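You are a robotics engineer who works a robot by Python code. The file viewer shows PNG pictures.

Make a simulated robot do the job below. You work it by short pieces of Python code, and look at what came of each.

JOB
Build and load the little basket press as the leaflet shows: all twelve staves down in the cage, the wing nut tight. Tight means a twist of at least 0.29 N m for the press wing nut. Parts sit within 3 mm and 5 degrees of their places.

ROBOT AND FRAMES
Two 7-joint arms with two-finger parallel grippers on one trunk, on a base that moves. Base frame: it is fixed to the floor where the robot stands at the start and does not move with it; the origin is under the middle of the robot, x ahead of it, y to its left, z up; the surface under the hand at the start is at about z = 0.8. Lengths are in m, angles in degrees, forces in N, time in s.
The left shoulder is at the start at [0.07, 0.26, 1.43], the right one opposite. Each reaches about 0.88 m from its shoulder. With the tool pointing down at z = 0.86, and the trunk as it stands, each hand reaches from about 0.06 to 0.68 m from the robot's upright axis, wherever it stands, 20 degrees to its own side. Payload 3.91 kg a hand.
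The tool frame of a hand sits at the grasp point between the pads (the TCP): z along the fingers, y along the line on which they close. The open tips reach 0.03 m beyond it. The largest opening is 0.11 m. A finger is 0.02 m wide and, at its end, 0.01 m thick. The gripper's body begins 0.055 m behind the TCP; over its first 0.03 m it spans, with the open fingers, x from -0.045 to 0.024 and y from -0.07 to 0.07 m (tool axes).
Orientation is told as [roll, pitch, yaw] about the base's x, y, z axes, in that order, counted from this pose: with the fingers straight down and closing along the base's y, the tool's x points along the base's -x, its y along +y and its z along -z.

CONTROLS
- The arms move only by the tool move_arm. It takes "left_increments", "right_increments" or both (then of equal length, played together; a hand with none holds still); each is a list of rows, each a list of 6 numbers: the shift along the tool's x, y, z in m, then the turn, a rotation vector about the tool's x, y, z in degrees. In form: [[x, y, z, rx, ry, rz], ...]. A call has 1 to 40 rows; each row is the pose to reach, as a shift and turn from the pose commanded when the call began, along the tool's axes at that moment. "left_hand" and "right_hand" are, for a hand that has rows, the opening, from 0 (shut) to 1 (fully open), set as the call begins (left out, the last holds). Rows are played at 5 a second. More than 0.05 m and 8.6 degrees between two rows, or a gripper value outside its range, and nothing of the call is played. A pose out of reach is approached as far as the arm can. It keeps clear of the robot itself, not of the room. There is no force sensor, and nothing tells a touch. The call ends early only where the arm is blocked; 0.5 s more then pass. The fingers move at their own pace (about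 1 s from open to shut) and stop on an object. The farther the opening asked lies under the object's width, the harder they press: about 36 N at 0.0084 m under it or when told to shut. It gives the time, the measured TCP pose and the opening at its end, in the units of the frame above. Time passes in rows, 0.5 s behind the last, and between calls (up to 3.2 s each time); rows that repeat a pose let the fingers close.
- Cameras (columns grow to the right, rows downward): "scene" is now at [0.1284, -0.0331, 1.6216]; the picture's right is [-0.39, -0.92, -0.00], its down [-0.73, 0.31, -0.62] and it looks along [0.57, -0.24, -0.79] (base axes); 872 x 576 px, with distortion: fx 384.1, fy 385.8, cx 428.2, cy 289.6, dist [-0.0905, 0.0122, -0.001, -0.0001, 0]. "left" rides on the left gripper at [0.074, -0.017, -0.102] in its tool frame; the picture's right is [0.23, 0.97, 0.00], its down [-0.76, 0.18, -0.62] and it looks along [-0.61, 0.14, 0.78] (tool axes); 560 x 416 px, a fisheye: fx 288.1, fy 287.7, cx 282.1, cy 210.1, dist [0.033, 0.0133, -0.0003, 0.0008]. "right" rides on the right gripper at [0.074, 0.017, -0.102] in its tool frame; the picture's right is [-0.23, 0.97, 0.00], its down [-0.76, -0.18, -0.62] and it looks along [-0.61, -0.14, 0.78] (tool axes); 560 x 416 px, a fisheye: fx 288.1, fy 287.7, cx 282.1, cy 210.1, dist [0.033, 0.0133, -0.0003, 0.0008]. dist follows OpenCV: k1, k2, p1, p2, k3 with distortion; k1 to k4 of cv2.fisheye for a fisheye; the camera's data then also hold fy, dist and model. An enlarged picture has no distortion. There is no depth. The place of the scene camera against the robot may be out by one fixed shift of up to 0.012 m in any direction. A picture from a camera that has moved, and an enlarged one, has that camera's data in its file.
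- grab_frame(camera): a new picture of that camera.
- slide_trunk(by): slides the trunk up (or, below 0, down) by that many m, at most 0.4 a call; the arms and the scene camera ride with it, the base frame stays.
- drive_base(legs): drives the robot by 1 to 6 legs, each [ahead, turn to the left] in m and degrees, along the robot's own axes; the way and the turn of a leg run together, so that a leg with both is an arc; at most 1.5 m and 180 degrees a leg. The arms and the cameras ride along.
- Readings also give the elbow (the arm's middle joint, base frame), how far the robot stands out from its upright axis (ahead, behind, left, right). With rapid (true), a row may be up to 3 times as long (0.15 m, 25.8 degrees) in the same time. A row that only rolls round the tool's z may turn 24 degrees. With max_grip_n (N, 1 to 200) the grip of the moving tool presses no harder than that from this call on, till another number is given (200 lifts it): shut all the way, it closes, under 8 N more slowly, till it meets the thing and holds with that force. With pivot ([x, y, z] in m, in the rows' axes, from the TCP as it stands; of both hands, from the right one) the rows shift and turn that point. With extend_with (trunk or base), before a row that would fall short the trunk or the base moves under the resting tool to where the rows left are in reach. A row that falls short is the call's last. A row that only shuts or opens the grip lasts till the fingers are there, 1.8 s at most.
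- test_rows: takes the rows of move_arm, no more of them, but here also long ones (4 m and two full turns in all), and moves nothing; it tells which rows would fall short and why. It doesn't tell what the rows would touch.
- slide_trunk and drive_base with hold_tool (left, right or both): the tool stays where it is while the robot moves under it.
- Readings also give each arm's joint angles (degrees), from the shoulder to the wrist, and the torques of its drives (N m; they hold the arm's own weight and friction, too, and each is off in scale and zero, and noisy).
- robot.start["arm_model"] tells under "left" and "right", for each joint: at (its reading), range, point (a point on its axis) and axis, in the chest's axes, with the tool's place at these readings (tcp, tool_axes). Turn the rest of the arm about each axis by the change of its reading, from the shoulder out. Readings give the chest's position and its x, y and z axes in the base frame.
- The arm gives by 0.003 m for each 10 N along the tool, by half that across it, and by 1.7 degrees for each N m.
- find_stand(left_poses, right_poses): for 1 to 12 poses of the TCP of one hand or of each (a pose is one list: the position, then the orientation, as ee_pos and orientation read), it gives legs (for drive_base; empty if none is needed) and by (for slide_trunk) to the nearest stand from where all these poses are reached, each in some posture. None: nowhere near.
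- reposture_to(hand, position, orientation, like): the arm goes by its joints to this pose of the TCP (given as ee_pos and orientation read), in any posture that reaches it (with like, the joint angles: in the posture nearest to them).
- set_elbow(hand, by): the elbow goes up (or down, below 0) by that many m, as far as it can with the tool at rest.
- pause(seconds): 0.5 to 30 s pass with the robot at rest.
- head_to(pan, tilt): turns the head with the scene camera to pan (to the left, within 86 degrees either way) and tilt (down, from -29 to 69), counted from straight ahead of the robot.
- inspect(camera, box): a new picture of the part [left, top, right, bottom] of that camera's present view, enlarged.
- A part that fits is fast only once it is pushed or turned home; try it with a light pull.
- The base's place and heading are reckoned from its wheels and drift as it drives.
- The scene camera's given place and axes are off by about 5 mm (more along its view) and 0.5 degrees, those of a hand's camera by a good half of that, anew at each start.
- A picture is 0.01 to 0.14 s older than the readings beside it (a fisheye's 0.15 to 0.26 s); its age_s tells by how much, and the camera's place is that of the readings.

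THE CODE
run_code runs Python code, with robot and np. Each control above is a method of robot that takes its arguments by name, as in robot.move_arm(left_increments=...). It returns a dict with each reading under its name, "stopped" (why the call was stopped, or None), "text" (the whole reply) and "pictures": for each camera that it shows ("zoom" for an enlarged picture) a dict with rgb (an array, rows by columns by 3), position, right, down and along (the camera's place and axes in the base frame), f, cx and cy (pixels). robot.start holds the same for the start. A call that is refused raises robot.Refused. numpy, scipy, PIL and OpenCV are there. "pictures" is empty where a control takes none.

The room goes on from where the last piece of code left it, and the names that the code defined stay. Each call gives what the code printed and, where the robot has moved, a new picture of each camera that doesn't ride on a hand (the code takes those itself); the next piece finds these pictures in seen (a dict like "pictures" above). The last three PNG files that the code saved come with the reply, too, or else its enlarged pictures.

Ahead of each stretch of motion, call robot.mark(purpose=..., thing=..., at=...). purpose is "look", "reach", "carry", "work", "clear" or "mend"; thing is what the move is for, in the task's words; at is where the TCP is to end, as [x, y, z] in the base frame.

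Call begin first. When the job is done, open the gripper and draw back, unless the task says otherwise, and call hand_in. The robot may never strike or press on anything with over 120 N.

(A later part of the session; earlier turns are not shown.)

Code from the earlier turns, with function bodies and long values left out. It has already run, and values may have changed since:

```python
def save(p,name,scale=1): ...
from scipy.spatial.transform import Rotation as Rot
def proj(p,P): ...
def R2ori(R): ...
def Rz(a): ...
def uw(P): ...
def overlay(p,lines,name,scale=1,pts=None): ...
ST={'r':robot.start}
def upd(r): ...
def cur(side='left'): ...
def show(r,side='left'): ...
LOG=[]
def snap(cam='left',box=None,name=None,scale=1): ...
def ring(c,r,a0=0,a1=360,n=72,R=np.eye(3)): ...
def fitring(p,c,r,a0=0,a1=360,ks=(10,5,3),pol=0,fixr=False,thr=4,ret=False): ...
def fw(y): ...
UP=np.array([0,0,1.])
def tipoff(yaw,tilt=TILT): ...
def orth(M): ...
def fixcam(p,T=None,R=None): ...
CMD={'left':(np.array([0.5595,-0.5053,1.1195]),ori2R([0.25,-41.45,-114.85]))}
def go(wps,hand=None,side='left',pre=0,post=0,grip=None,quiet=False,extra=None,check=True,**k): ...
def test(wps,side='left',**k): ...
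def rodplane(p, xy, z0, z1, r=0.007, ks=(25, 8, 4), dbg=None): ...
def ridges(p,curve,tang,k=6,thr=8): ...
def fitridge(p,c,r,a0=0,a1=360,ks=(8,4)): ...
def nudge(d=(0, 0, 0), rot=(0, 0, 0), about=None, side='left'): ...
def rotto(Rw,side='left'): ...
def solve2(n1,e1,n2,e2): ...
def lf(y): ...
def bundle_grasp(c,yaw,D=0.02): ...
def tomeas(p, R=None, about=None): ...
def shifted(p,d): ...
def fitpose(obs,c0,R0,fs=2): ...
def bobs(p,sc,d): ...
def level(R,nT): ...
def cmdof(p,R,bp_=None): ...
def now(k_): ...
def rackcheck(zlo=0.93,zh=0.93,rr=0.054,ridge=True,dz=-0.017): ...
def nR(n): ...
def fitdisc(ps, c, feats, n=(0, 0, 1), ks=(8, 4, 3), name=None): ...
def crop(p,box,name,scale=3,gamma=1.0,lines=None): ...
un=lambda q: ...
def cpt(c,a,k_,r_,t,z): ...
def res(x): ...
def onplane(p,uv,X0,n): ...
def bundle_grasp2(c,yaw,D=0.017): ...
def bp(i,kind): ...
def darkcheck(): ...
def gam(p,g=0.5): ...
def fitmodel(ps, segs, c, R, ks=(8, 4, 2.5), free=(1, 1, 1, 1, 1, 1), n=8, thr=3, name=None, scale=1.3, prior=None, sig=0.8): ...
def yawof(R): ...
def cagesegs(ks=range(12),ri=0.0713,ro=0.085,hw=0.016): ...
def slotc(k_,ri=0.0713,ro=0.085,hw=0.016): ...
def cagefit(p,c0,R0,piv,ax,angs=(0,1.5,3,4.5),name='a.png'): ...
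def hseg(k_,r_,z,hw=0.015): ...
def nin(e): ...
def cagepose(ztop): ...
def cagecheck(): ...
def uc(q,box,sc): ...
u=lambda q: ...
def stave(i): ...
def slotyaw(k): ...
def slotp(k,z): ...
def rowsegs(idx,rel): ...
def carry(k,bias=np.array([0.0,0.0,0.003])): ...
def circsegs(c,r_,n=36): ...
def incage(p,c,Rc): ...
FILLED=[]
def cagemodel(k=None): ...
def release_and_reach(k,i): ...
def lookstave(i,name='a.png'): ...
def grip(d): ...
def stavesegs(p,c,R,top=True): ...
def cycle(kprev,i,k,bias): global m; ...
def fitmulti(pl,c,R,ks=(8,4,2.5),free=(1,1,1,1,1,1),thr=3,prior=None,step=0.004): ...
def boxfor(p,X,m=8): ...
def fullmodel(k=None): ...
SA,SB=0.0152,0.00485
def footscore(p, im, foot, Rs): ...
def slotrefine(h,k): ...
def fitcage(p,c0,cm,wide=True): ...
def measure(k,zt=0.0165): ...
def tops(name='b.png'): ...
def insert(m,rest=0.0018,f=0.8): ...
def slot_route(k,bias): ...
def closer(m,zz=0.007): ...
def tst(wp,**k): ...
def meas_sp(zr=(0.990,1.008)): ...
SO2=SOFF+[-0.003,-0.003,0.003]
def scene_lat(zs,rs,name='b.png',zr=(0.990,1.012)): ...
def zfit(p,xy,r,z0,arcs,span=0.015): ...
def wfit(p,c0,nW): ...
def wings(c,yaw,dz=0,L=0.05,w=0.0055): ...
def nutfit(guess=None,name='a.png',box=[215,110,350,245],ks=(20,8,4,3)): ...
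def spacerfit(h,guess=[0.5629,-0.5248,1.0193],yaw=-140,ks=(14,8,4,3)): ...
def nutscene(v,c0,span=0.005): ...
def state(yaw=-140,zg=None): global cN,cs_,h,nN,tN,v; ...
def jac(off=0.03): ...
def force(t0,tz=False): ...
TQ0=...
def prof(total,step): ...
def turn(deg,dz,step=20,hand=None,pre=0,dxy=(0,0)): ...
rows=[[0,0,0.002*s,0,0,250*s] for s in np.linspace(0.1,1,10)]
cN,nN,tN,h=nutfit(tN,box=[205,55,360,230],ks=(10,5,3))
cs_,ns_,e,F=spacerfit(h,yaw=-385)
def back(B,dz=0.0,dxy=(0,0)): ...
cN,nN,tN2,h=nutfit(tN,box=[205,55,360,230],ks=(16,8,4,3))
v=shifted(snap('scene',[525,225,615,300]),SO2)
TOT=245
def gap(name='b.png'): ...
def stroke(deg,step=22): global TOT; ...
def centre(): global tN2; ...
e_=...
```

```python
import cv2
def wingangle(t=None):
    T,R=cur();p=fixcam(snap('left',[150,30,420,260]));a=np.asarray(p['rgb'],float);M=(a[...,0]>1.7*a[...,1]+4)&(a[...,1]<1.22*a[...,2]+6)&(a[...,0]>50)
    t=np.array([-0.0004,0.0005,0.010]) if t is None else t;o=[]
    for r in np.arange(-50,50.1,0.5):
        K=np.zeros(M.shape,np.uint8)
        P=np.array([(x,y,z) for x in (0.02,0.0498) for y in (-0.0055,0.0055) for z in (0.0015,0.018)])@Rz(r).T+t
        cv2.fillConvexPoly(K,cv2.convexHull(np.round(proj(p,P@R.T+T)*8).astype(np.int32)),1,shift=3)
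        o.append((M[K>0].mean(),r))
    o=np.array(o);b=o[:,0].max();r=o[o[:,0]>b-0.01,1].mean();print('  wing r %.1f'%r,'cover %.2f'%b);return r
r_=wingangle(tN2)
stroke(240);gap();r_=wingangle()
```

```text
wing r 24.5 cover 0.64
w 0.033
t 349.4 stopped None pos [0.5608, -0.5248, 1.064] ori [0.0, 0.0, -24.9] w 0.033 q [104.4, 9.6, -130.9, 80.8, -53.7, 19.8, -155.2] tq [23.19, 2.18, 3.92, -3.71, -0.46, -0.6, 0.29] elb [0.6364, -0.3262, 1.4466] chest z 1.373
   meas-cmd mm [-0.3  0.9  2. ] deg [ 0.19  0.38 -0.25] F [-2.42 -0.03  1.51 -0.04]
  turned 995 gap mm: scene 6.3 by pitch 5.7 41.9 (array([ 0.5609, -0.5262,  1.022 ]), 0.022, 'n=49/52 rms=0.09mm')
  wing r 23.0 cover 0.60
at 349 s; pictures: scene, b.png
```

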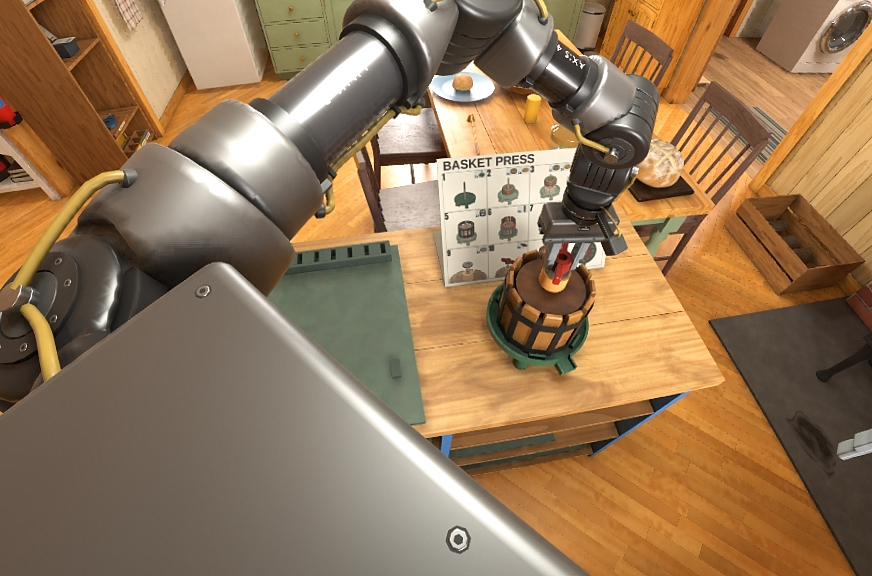

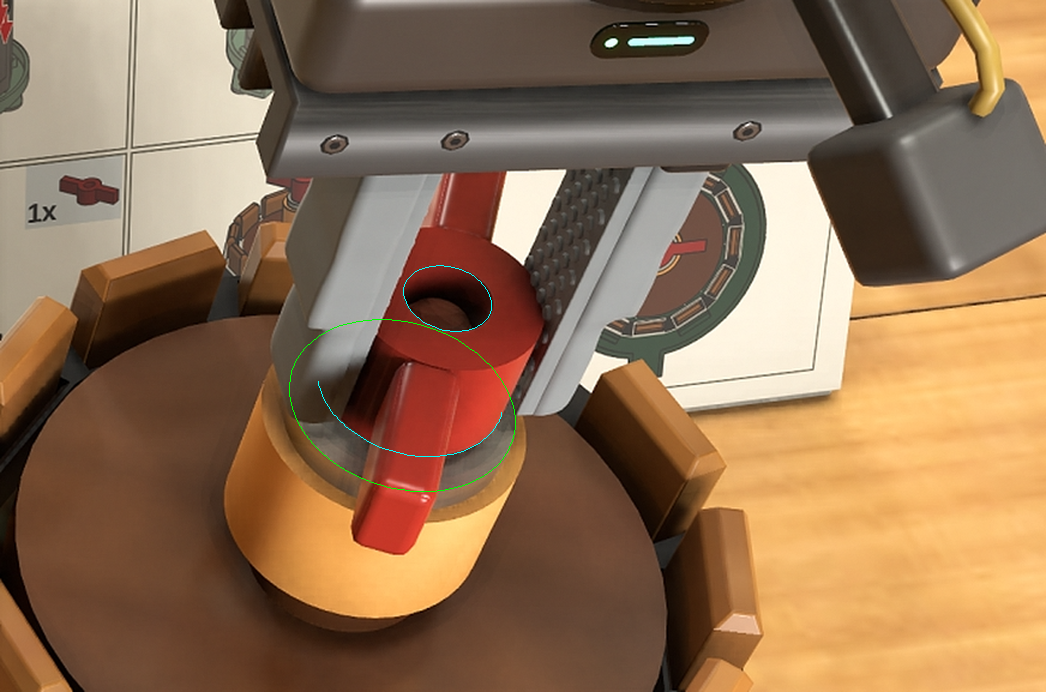

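```python
back(312,dxy=(-0.0002,0));e_=centre();r_=wingangle(tN2)
assert np.linalg.norm(e_[:2])<0.0016 and abs(r_)<31
stroke(322);gap();r_=wingangle()
print(ST['r']['left joints allow a turn about the tool\'s z of'])
```

```text
t 354.2 stopped None pos [0.5613, -0.5241, 1.0658] ori [0.1, 0.0, -72.5] w 0.1102 q [95.8, 13.8, -111.5, 76.7, -71.8, 9.9, 148.0] tq [22.11, 0.43, 5.32, -2.18, 0.09, -0.33, 0.33] elb [0.6569, -0.3209, 1.3971] chest z 1.3715
   meas-cmd mm [0.4 1.6 3.8] deg [0.22 0.29 0.15] F [ 0.39  0.03  3.1  -0.05]
nut [ 0.563  -0.5246  1.0555] in tool [-1.01  1.41 10.26] tilt [0.71 0.17] in=126/126 med=0.30px
  hand gap 5.9 in=138/145 med=0.11px
  wing r -25.5 cover 0.72
w 0.0331
t 359.3 stopped None pos [0.5621, -0.5252, 1.0617] ori [0.1, 0.0, -34.9] w 0.0331 q [105.9, 8.2, -135.2, 81.5, -49.2, 21.6, -162.9] tq [23.33, 0.65, 3.36, -4.66, -0.66, -0.57, 0.34] elb [0.6285, -0.3269, 1.4541] chest z 1.3701
   meas-cmd mm [1.2 0.5 3.3] deg [ 0.27  0.33 -0.25] F [-3.04 -0.16 -0.03 -0.1 ]
  turned 1317 gap mm: scene 2.8 by pitch 2.2 38.5 (array([ 0.561 , -0.5261,  1.022 ]), 0.022, 'n=50/50 rms=0.03mm')
  wing r -23.0 cover 0.73
[10.0, -350.0]
at 359 s; pictures: scene, a.png, b.png
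```

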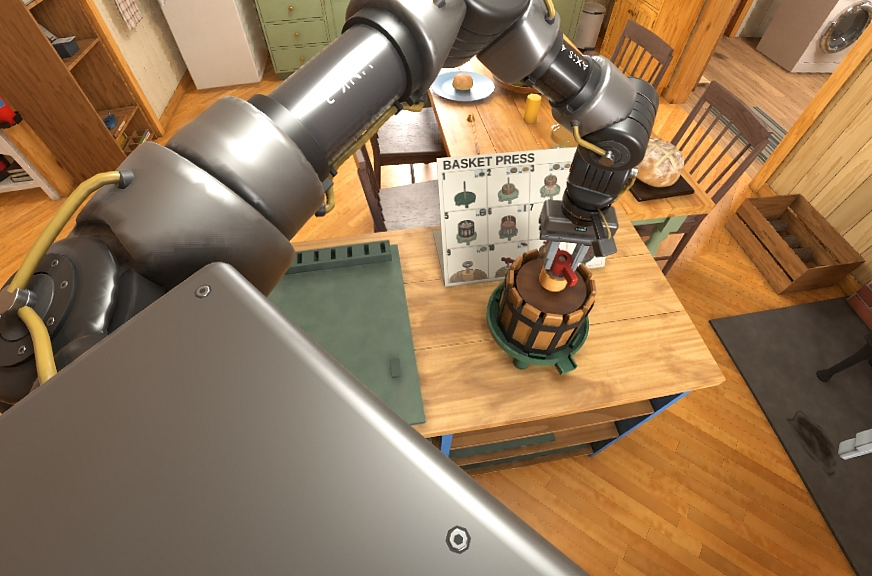

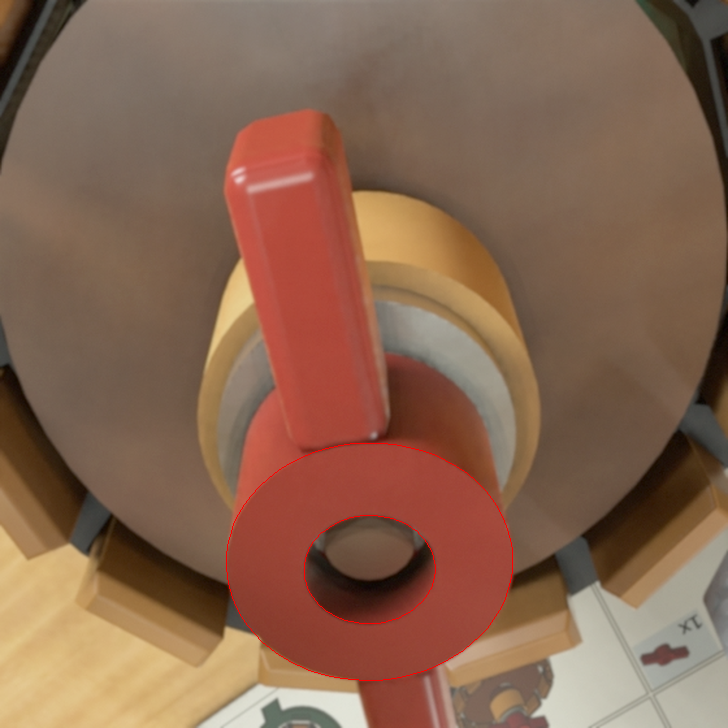

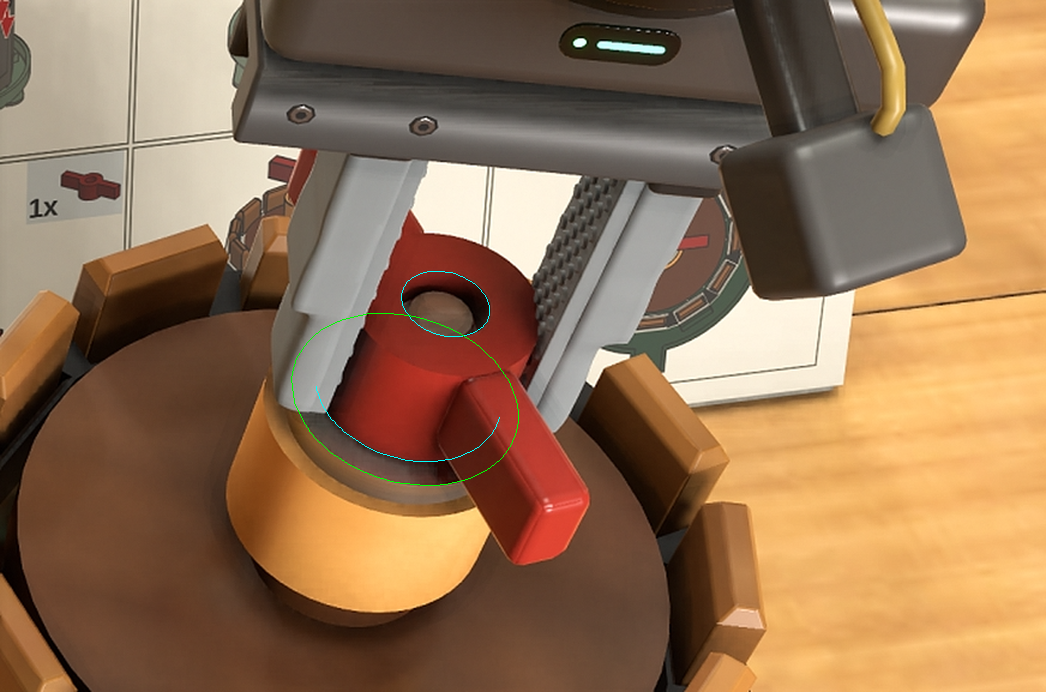

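```python
back(232,dxy=(-0.0001,-0.0002));e_=centre();r_=wingangle(tN2)
assert np.linalg.norm(e_[:2])<0.0016 and abs(r_)<33
def tq7(n=6):
    return ST['r']['left_joint torques'][6]
def basepic(name='c.png'):
    p=shifted(snap('scene',[480,290,610,385]),SO2);save(p,name,1.0);return p
B0=basepic()
stroke(185);gap();r_=wingangle()
```

```text
t 363.4 stopped None pos [0.5619, -0.5255, 1.0625] ori [0.0, 0.0, -162.7] w 0.1102 q [96.6, 13.5, -114.3, 77.0, -69.1, 11.3, 58.6] tq [22.71, 1.23, 5.97, -2.73, -0.11, -0.26, 0.29] elb [0.6597, -0.3191, 1.4036] chest z 1.3735
   meas-cmd mm [1.1 0.4 4.1] deg [ 0.19  0.38 -0.05] F [ 0.01 -0.57 -0.01 -0.03]
nut [ 0.5622 -0.5271  1.0521] in tool [-0.21  1.61 10.4 ] tilt [ 0.19 -0.01] in=121/123 med=0.31px
  hand gap 2.2 in=172/181 med=0.12px
  wing r 31.8 cover 0.60
w 0.034
t 367.3 stopped None pos [0.5642, -0.5256, 1.0603] ori [-0.1, -0.2, 12.6] w 0.0356 q [102.3, 10.6, -127.5, 79.7, -57.2, 17.7, -119.9] tq [21.72, -0.77, 5.05, -2.1, 0.44, -0.05, -0.05] elb [0.6433, -0.325, 1.4335] chest z 1.3719
   meas-cmd mm [3.4 0.3 4. ] deg [0.13 0.17 0.25] F [ 1.47 -0.13  4.13  0.3 ]
  turned 1502 gap mm: scene 1.5 by pitch 0.1 28.7 (array([ 0.5608, -0.5259,  1.022 ]), 0.022, 'n=33/33 rms=0.04mm')
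  wing r 0.0 cover 0.73
at 367 s; pictures: scene, a.png, c.png, b.png
```

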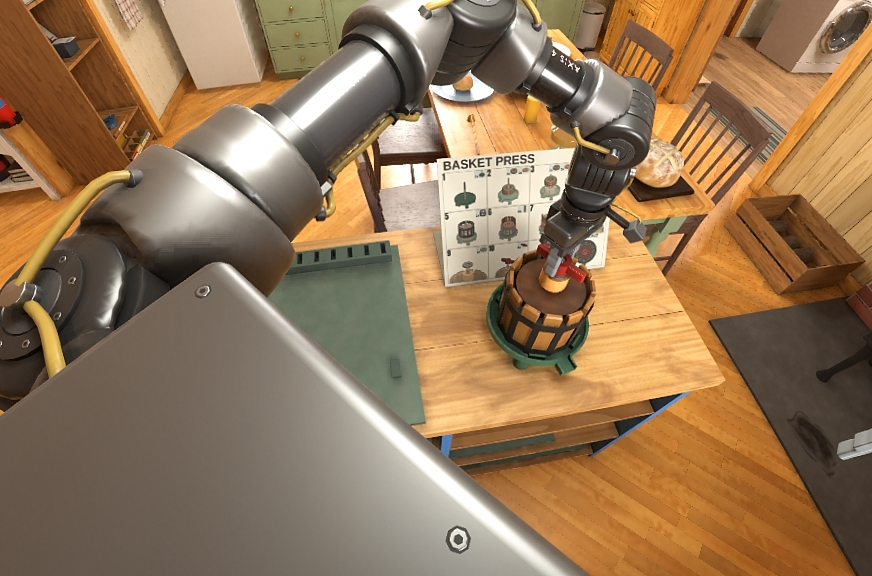

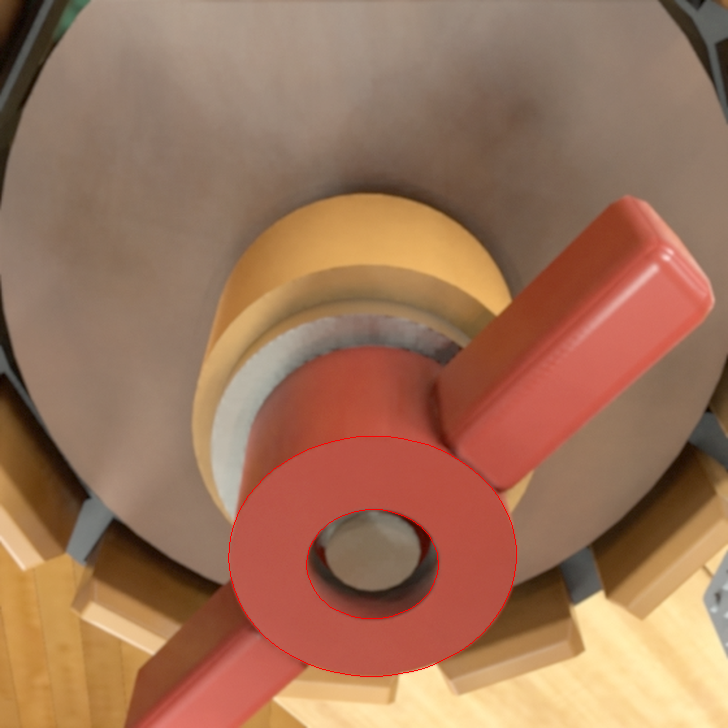

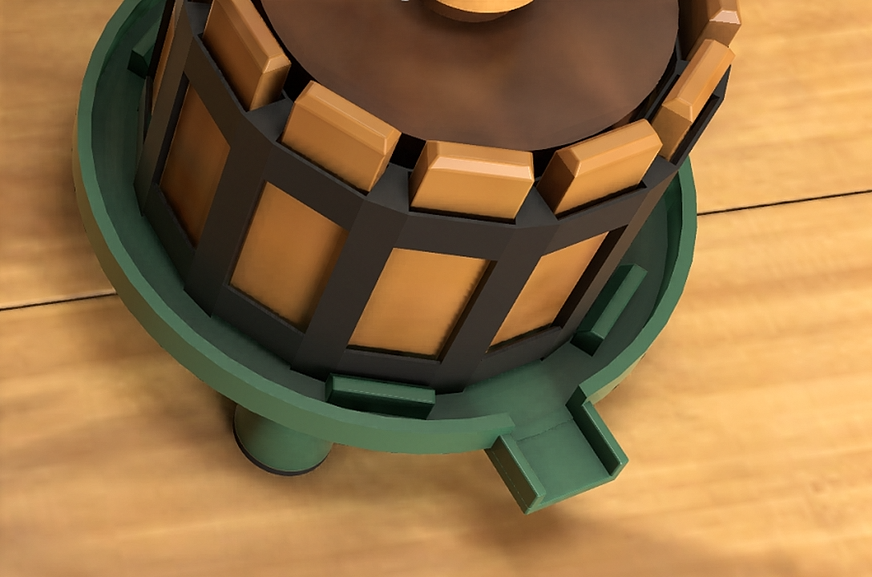

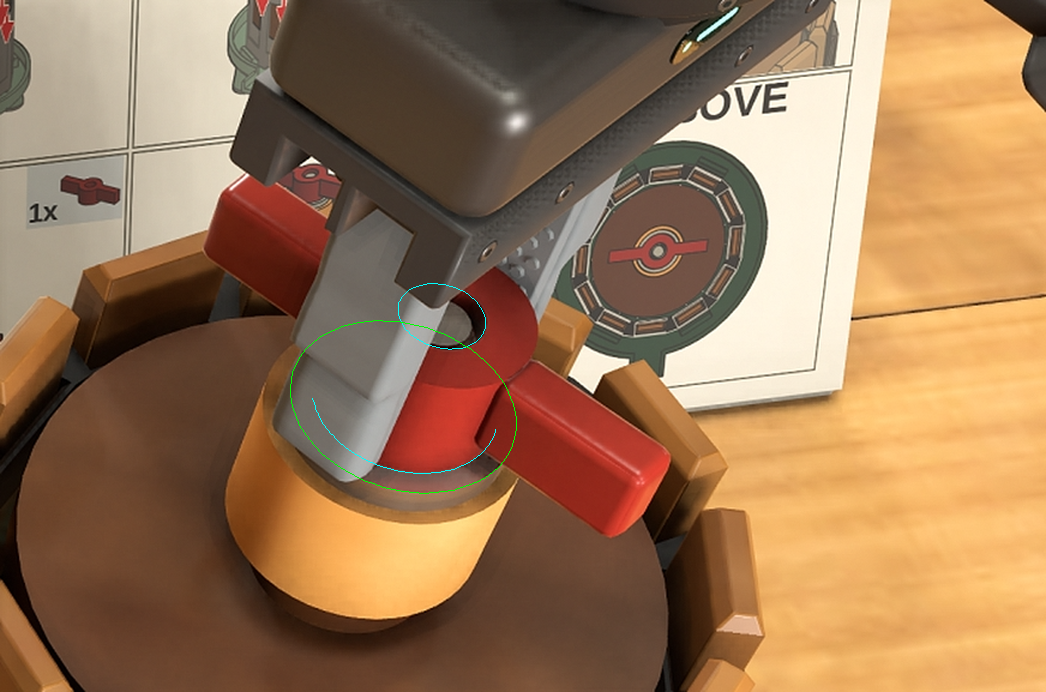

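```python
r=robot.grab_frame(camera='left');print([k for k in r.keys()]);print(r['text'][:600])
B1=basepic('c.png')
def spout(p):
    return p
a0=np.asarray(B0['rgb'],np.float32).mean(2);a1=np.asarray(B1['rgb'],np.float32).mean(2)
def mt(a0,a1,box):
    x0,y0,x1_,y1=box;t=a0[y0:y1,x0:x1_];res=cv2.matchTemplate(a1,t,cv2.TM_CCOEFF_NORMED);_,s,_,l=cv2.minMaxLoc(res);return (l[0]-x0,l[1]-y0),round(s,3)
for nm,b in dict(spout=(480,400,640,520),foot=(225,400,340,485),crack=(700,180,860,230),crack2=(10,280,110,325),stave=(400,130,560,230)).items(): print(nm,mt(a0,a1,b))
print([l.split('left_joint torques: ')[1].split('\n')[0].split(',')[-1] for l in LOG[-24:]])
```

```text
['stopped', 'text', 'taken', 'pictures']
taken
spout ((0, 0), 0.994)
foot ((0, 0), 0.99)
crack ((2, 0), 0.995)
crack2 ((1, 0), 0.997)
stave ((0, 1), 0.993)
[' 0.31]', ' 0.29]', ' 0.28]', ' 0.27]', ' 0.27]', ' 0.28]', ' 0.4]', ' 0.26]', ' 0.34]', ' 0.31]', ' 0.36]', ' 0.34]', ' 0.35]', ' 0.33]', ' 0.35]', ' 0.29]', ' 0.34]', ' 0.33]', ' 0.32]', ' 0.34]', ' 0.3]', ' 0.29]', ' 0.37]', ' -0.05]']
at 367 s; pictures: c.png
```

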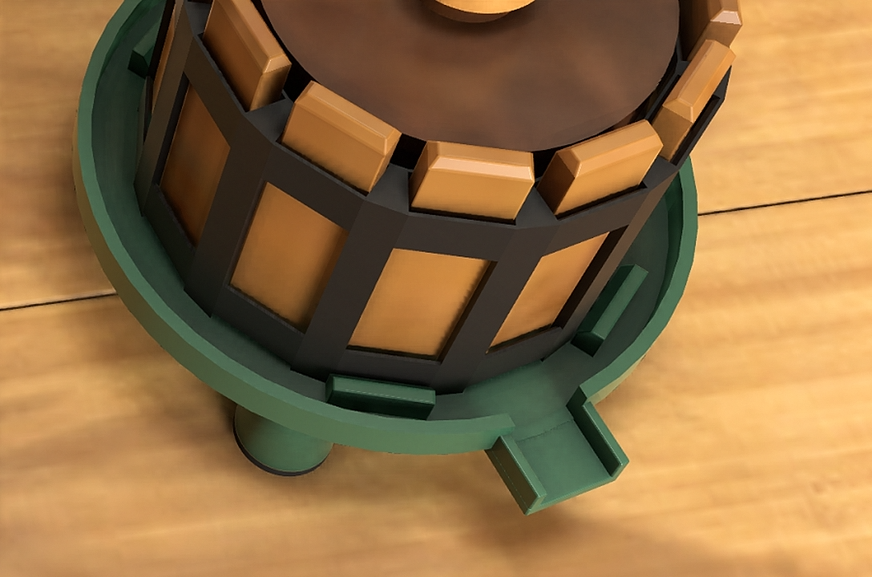

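```python
def rep():
    r_=wingangle();y=R2ori(cur()[1])[2];B1=basepic('c.png');a1=np.asarray(B1['rgb'],np.float32).mean(2)
    print('  torque %.2f'%(0.315-tq7()),'wing world %.1f'%(y-r_),'spout',mt(a0,a1,(480,400,640,520)),'crack',mt(a0,a1,(700,180,860,230)),'foot',mt(a0,a1,(225,400,340,485)))
turn(33,0.0,step=8);rep()
snap('left',[170,60,400,290],'a.png',1.3);print(ST['r']['left joints allow a turn about the tool\'s z of'])
```

```text
t 369.0 stopped None pos [0.5616, -0.5248, 1.0607] ori [0.1, -0.2, -19.7] w 0.0351 q [103.0, 10.0, -129.1, 80.2, -55.6, 18.2, -151.1] tq [21.37, -0.2, 4.26, -2.35, 0.02, 0.14, -0.32] elb [0.6391, -0.3237, 1.4391] chest z 1.374
   meas-cmd mm [0.8 1.1 4.4] deg [0.21 0.16 0.95] F [ 0.4  -1.75  3.01  0.56]
  wing r -32.5 cover 0.69
  torque 0.64 wing world 12.8 spout ((-1, 1), 0.996) crack ((0, 0), 0.997) foot ((-1, 0), 0.983)
[30.0, -330.0]
at 369 s; pictures: scene, c.png, a.png
```

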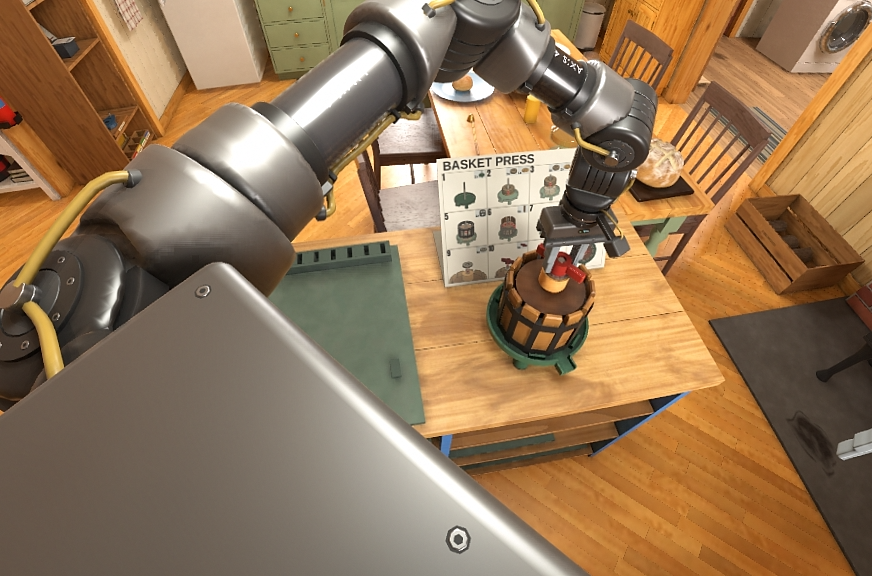

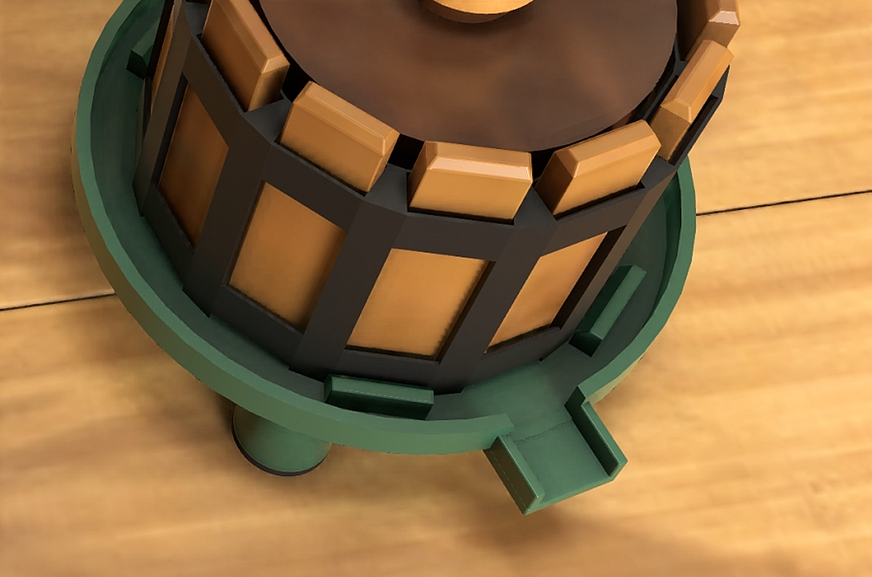

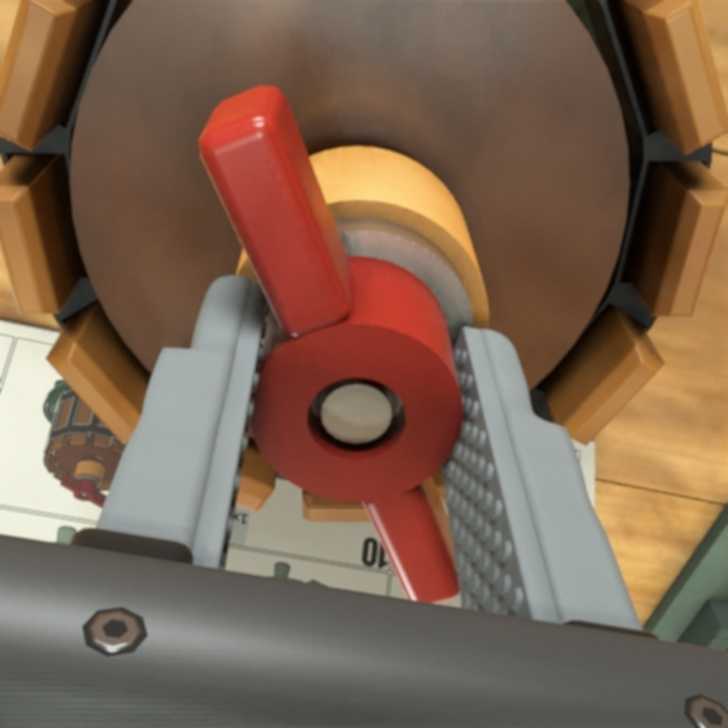

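```python
T,R=CMD['left'];robot.mark(purpose='clear',thing='wing nut',at=list(T+0.07*UP))
go([],hand=0.6,post=1)
v=shifted(snap('scene',[535,252,580,292]),SO2);save(gam(v,0.7),'b.png',1.2)
cN,nN,tN2,h=nutfit(np.array([-0.0004,0.0005,0.010]),box=[215,75,345,235],ks=(16,8,4,3))
print(wingangle(tN2))
```

```text
t 369.8 stopped None pos [0.5607, -0.5245, 1.06] ori [0.0, -0.3, -20.8] w 0.0659 q [103.1, 10.0, -129.3, 80.5, -55.4, 18.1, -151.8] tq [22.42, 0.33, 4.57, -3.85, 0.07, -0.27, 0.32] elb [0.6391, -0.3237, 1.4391] chest z 1.374
   meas-cmd mm [-0.1  1.4  3.7] deg [ 0.08  0.1  -0.15]
nut [ 0.5611 -0.5254  1.0508] in tool [-0.67 -0.71  9.19] tilt [0.2  0.04] in=127/128 med=0.30px
  wing r -35.5 cover 0.67
-35.5
at 370 s; pictures: scene, b.png, a.png
```

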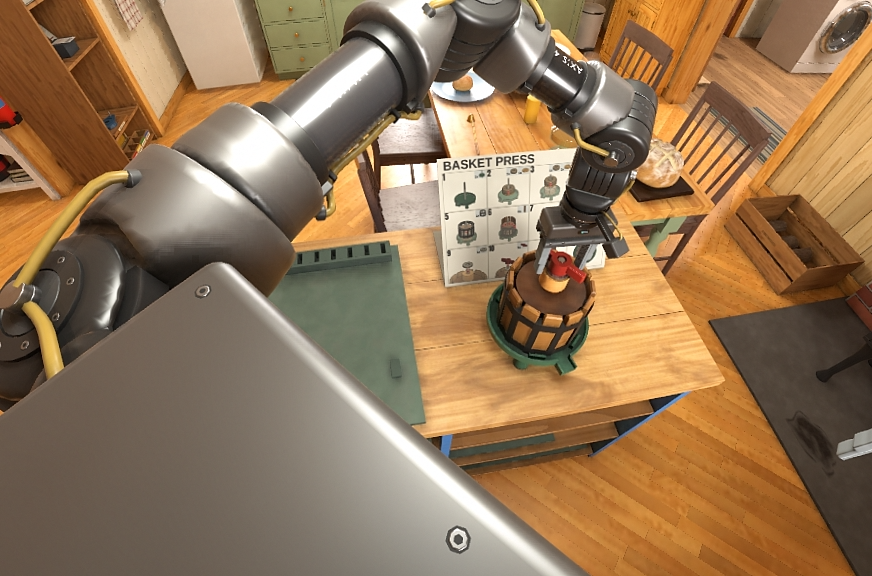

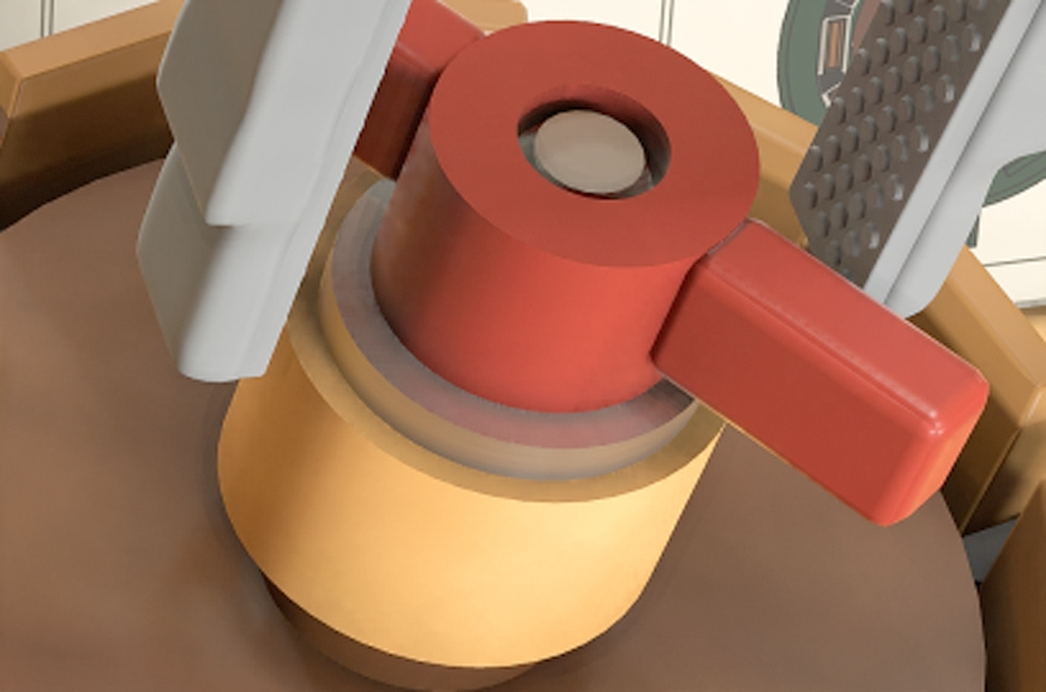

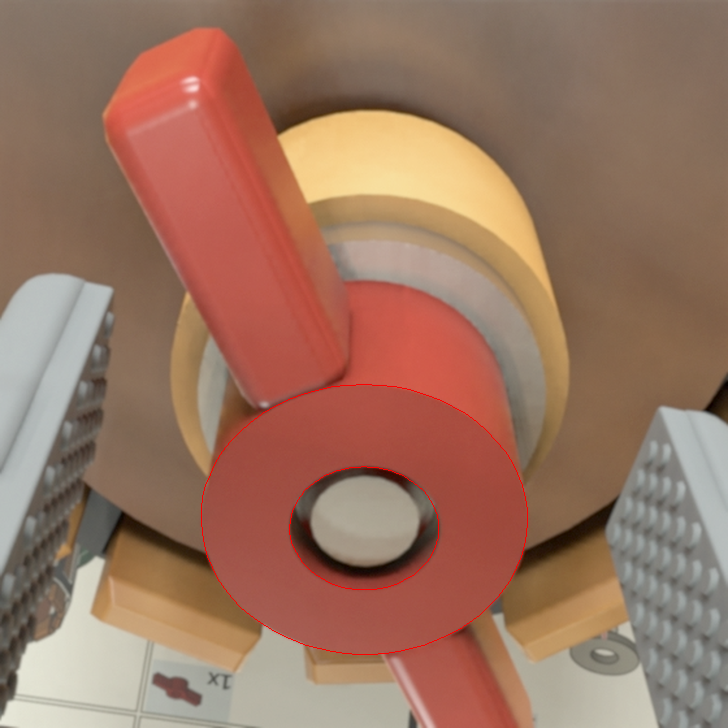

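```python
vv=gam(v,0.7)
nt=fitring(vv,[0.5608,-0.5257,1.0495],0.018,fixr=False,ks=(14,6,3));print('nut top',nt)
nh=fitring(vv,nt[0],0.00825,ks=(10,5,3));print('hole',nh)
xy=nt[0][:2]
for nm,r0,z0,arcs in (('nut bottom',nt[1],1.0235,[(70,160)]),('washer top',0.022,1.022,[(70,160)]),('washer bottom',0.022,1.017,[(70,160)]),('spacer top',0.026,1.017,[(70,160)]),('spacer bottom',0.026,0.985,[(70,160)]),('rod top',0.006,1.047,[(0,360)])):
    print(nm,zfit(vv,xy,r0,z0,arcs,0.0025))
for nm,r0,z0 in (('nut bottom',nt[1],1.0235),('washer top',0.022,1.022),('spacer top',0.026,1.017)):
    print(nm,fitring(vv,np.r_[xy,z0],r0,45,185,fixr=True,ks=(8,4,3)))
# hand camera
T,R=cur()
print('hand: nut top',cN)
for nm,r0,dz in (('nut bottom',0.018,-0.026),('washer top',0.022,-0.0272),('spacer top',0.026,-0.0322)):
    print(nm,fitring(h,cN+UP*dz,r0,60,165,fixr=True,ks=(8,4,3)),zfit(h,cN,r0,cN[2]+dz,[(80,165)],0.004))
crop_=gam(shifted(snap('scene',[540,268,566,288]),SO2),0.6);save(crop_,'c.png',1.2)
```

```text
nut top (array([ 0.5605, -0.5256,  1.0495]), np.float64(0.01799), 'n=60/61 rms=0.05mm')
hole (array([ 0.5605, -0.5256,  1.0495]), np.float64(0.00837), 'n=54/54 rms=0.04mm')
nut bottom (np.float64(1.0238), np.float64(59.2))
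washer top (np.float64(1.0223), np.float64(35.1))
washer bottom (np.float64(1.0163), np.float64(46.9))
spacer top (np.float64(1.0171), np.float64(48.3))
spacer bottom (np.float64(0.9853), np.float64(59.7))
rod top (np.float64(1.0477), np.float64(60.0))
nut bottom (array([ 0.5606, -0.5258,  1.0235]), np.float64(0.01799), 'n=72/72 rms=0.03mm')
washer top (array([ 0.5607, -0.5259,  1.022 ]), 0.022, 'n=69/69 rms=0.04mm')
spacer top (array([ 0.561 , -0.5256,  1.017 ]), 0.026, 'n=57/57 rms=0.03mm')
hand: nut top [ 0.5611 -0.5254  1.0508]
nut bottom (array([ 0.5612, -0.5255,  1.0248]), 0.018, 'n=54/55 rms=0.05mm') (np.float64(1.0258), np.float64(52.9))
washer top (array([ 0.5609, -0.5245,  1.0236]), 0.022, 'n=72/72 rms=0.05mm') (np.float64(1.0216), np.float64(17.3))
spacer top (array([ 0.5613, -0.525 ,  1.0186]), 0.026, 'n=60/60 rms=0.05mm') (np.float64(1.0182), np.float64(43.7))
at 370 s; pictures: c.png
```

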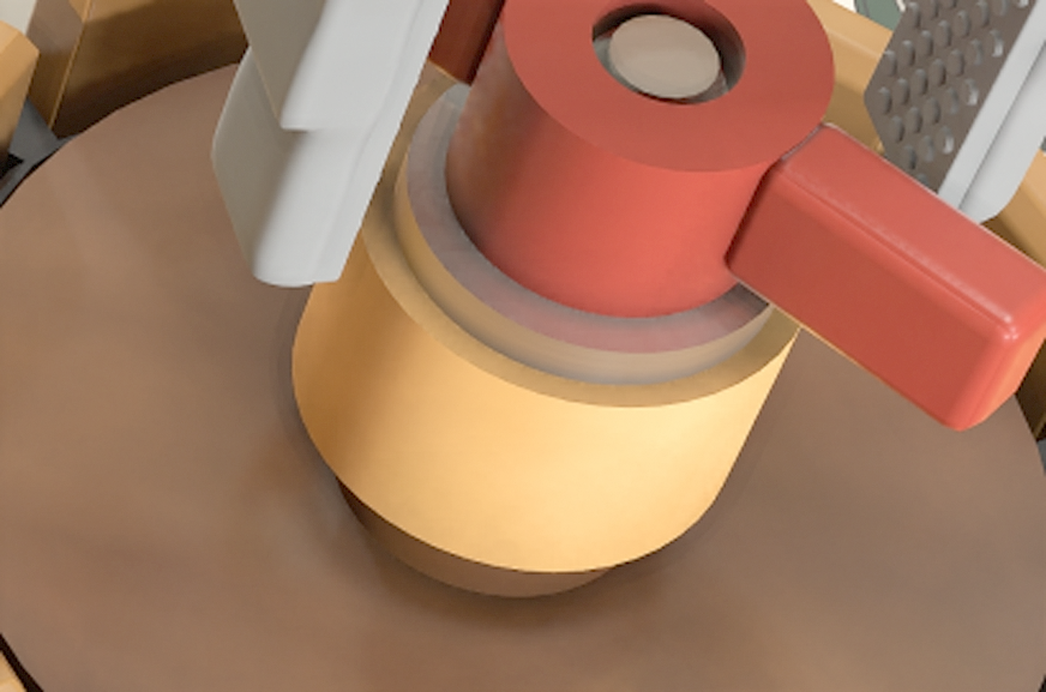

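```python
T,R=CMD['left'];end=np.array([0.60,-0.36,1.15])
robot.mark(purpose='clear',thing='wing nut',at=list(end))
wp=[(T+0.07*UP,R,0.025,0.025),(end,Rz(25)@R)]
s_=tst(wp,v=0.035);print(s_)
if s_=='OK': go(wp,hand=1.0,v=0.035)
tops('t.png');snap('scene',[470,225,620,385],'s.png',1.3);snap('left',None,'l.png',1.5);
```

```text
OK
t 372.1 stopped None pos [0.6015, -0.3609, 1.154] ori [0.2, -0.1, 4.2] w 0.1099 q [118.7, 34.2, -123.8, 121.1, -64.0, 11.9, -116.1] tq [16.2, -2.82, 5.4, -2.66, -0.06, -0.25, 0.17] elb [0.7468, -0.1979, 1.5144] chest z 1.3713
   meas-cmd mm [ 1.5 -0.9  4. ] deg [ 0.22  0.34 -0.15]
cage (head camera) [ 0.5602 -0.526   0.9662] -4.9 (110, 192, 0.23)
at 372 s; pictures: scene, t.png, s.png, l.png
```

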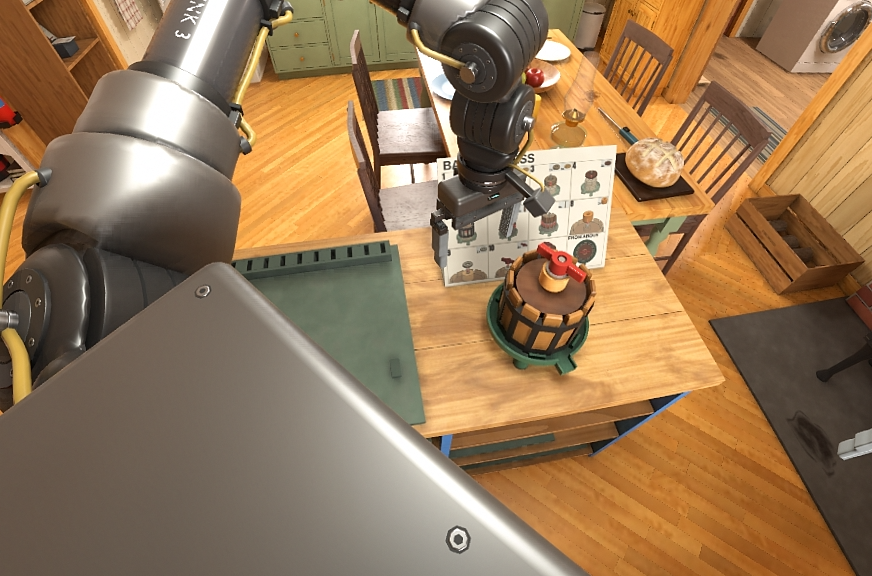

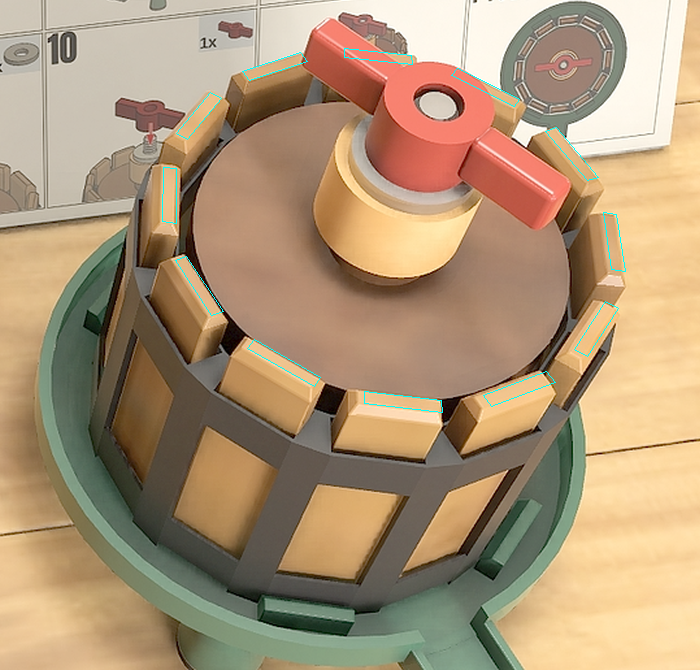

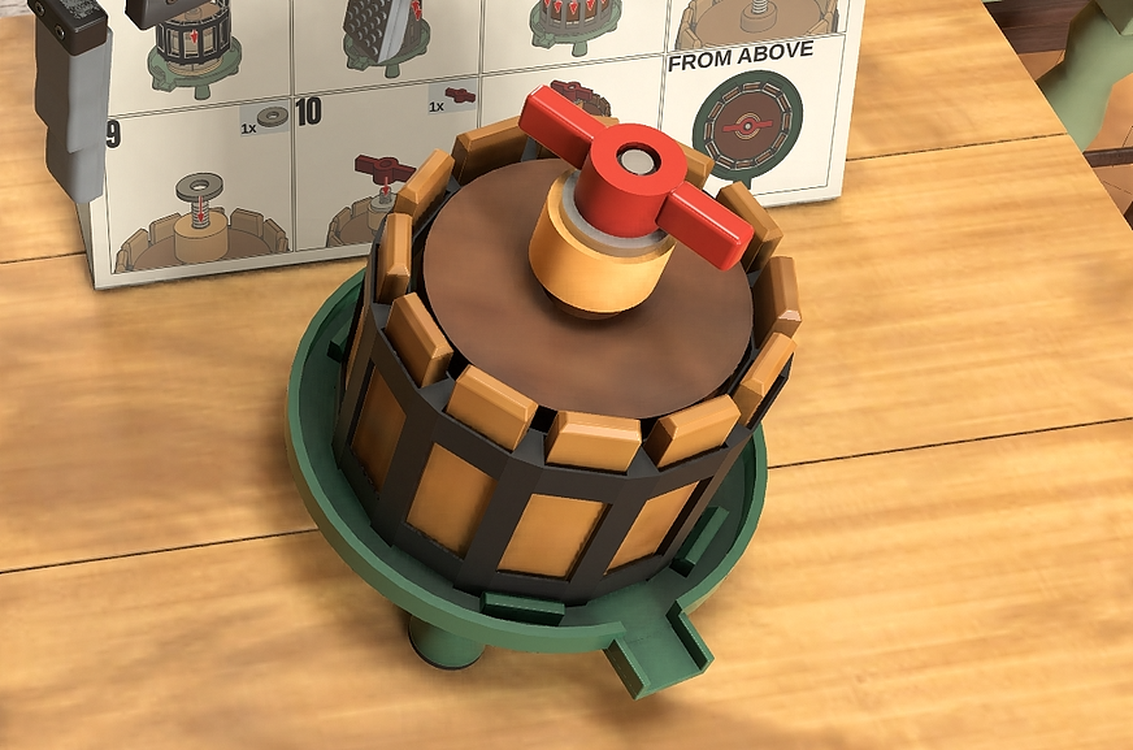

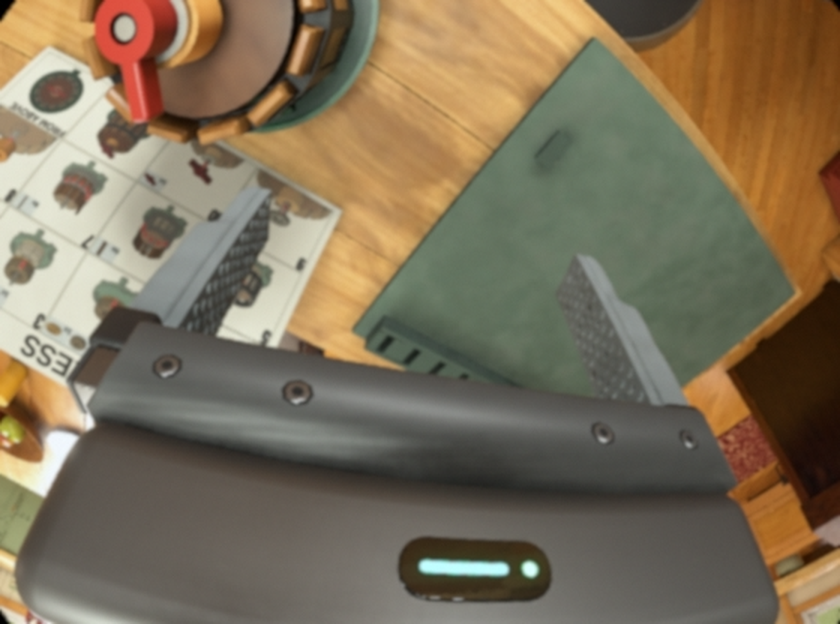

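```python
hh=gam(fixcam(snap('left',[50,0,260,110])),0.7)
c0=np.array([0.5615,-0.5255,0.9632]);ch,Rh,eh=fitcage(hh,c0,fullmodel());print(ch,yawof(Rh),eh)
hc=incage(hh,ch,Rh);L=[]
for k in FILLED:
    Q=Rz(30*k+90);c=0.0782*fw(30*k)+UP*0.0228
    L.append((np.array([(SA-.0025,SB-.0025,0),(-SA+.0025,SB-.0025,0),(-SA+.0025,-SB+.0025,0),(SA-.0025,-SB+.0025,0),(SA-.0025,SB-.0025,0)])@Q.T+c,'cyan'))
overlay(hc,L,'a.png',1.8);print(sorted(FILLED))
```

```text
[ 0.5594 -0.5266  0.9632] -5.9215292098283365 (82, 192, 0.2)
[-2, -1, 0, 1, 2, 3, 4, 5, 6, 7, 8, 9]
at 372 s; pictures: a.png
```

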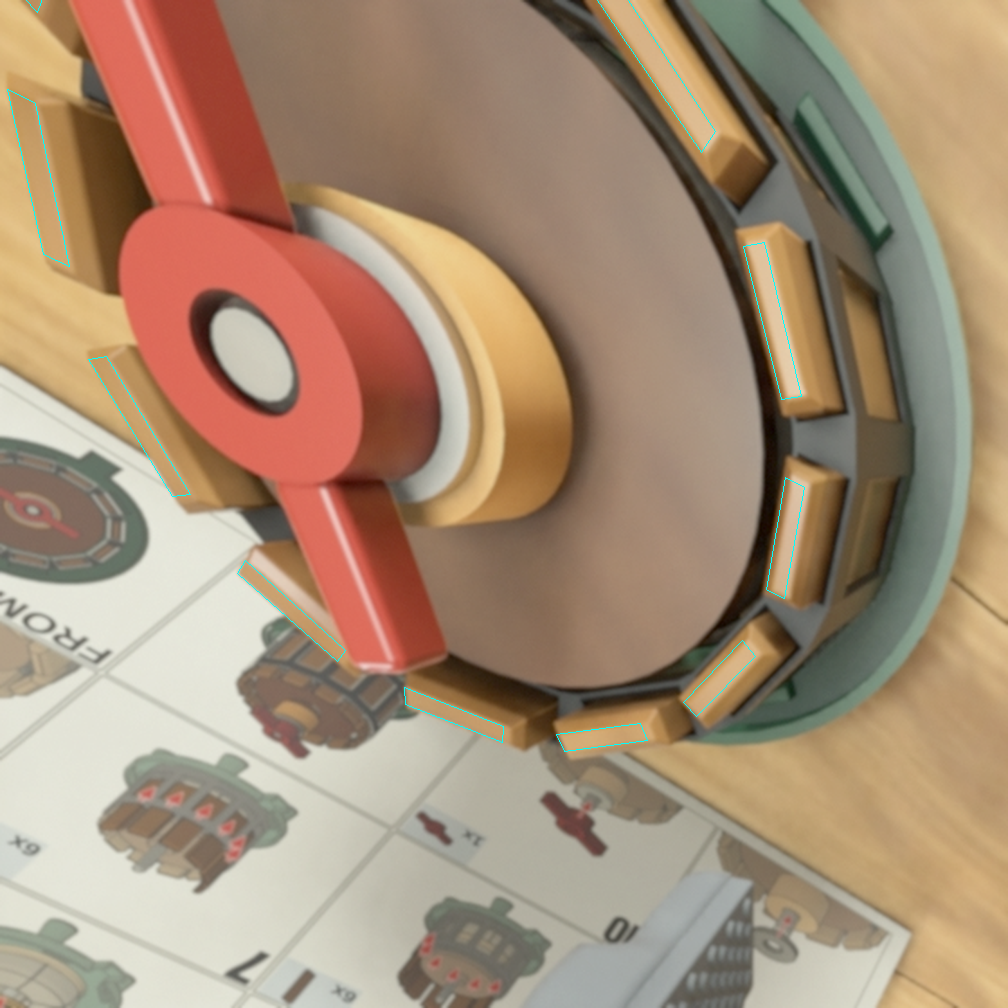

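Request:
hand_in()

```text
Handed in.
```

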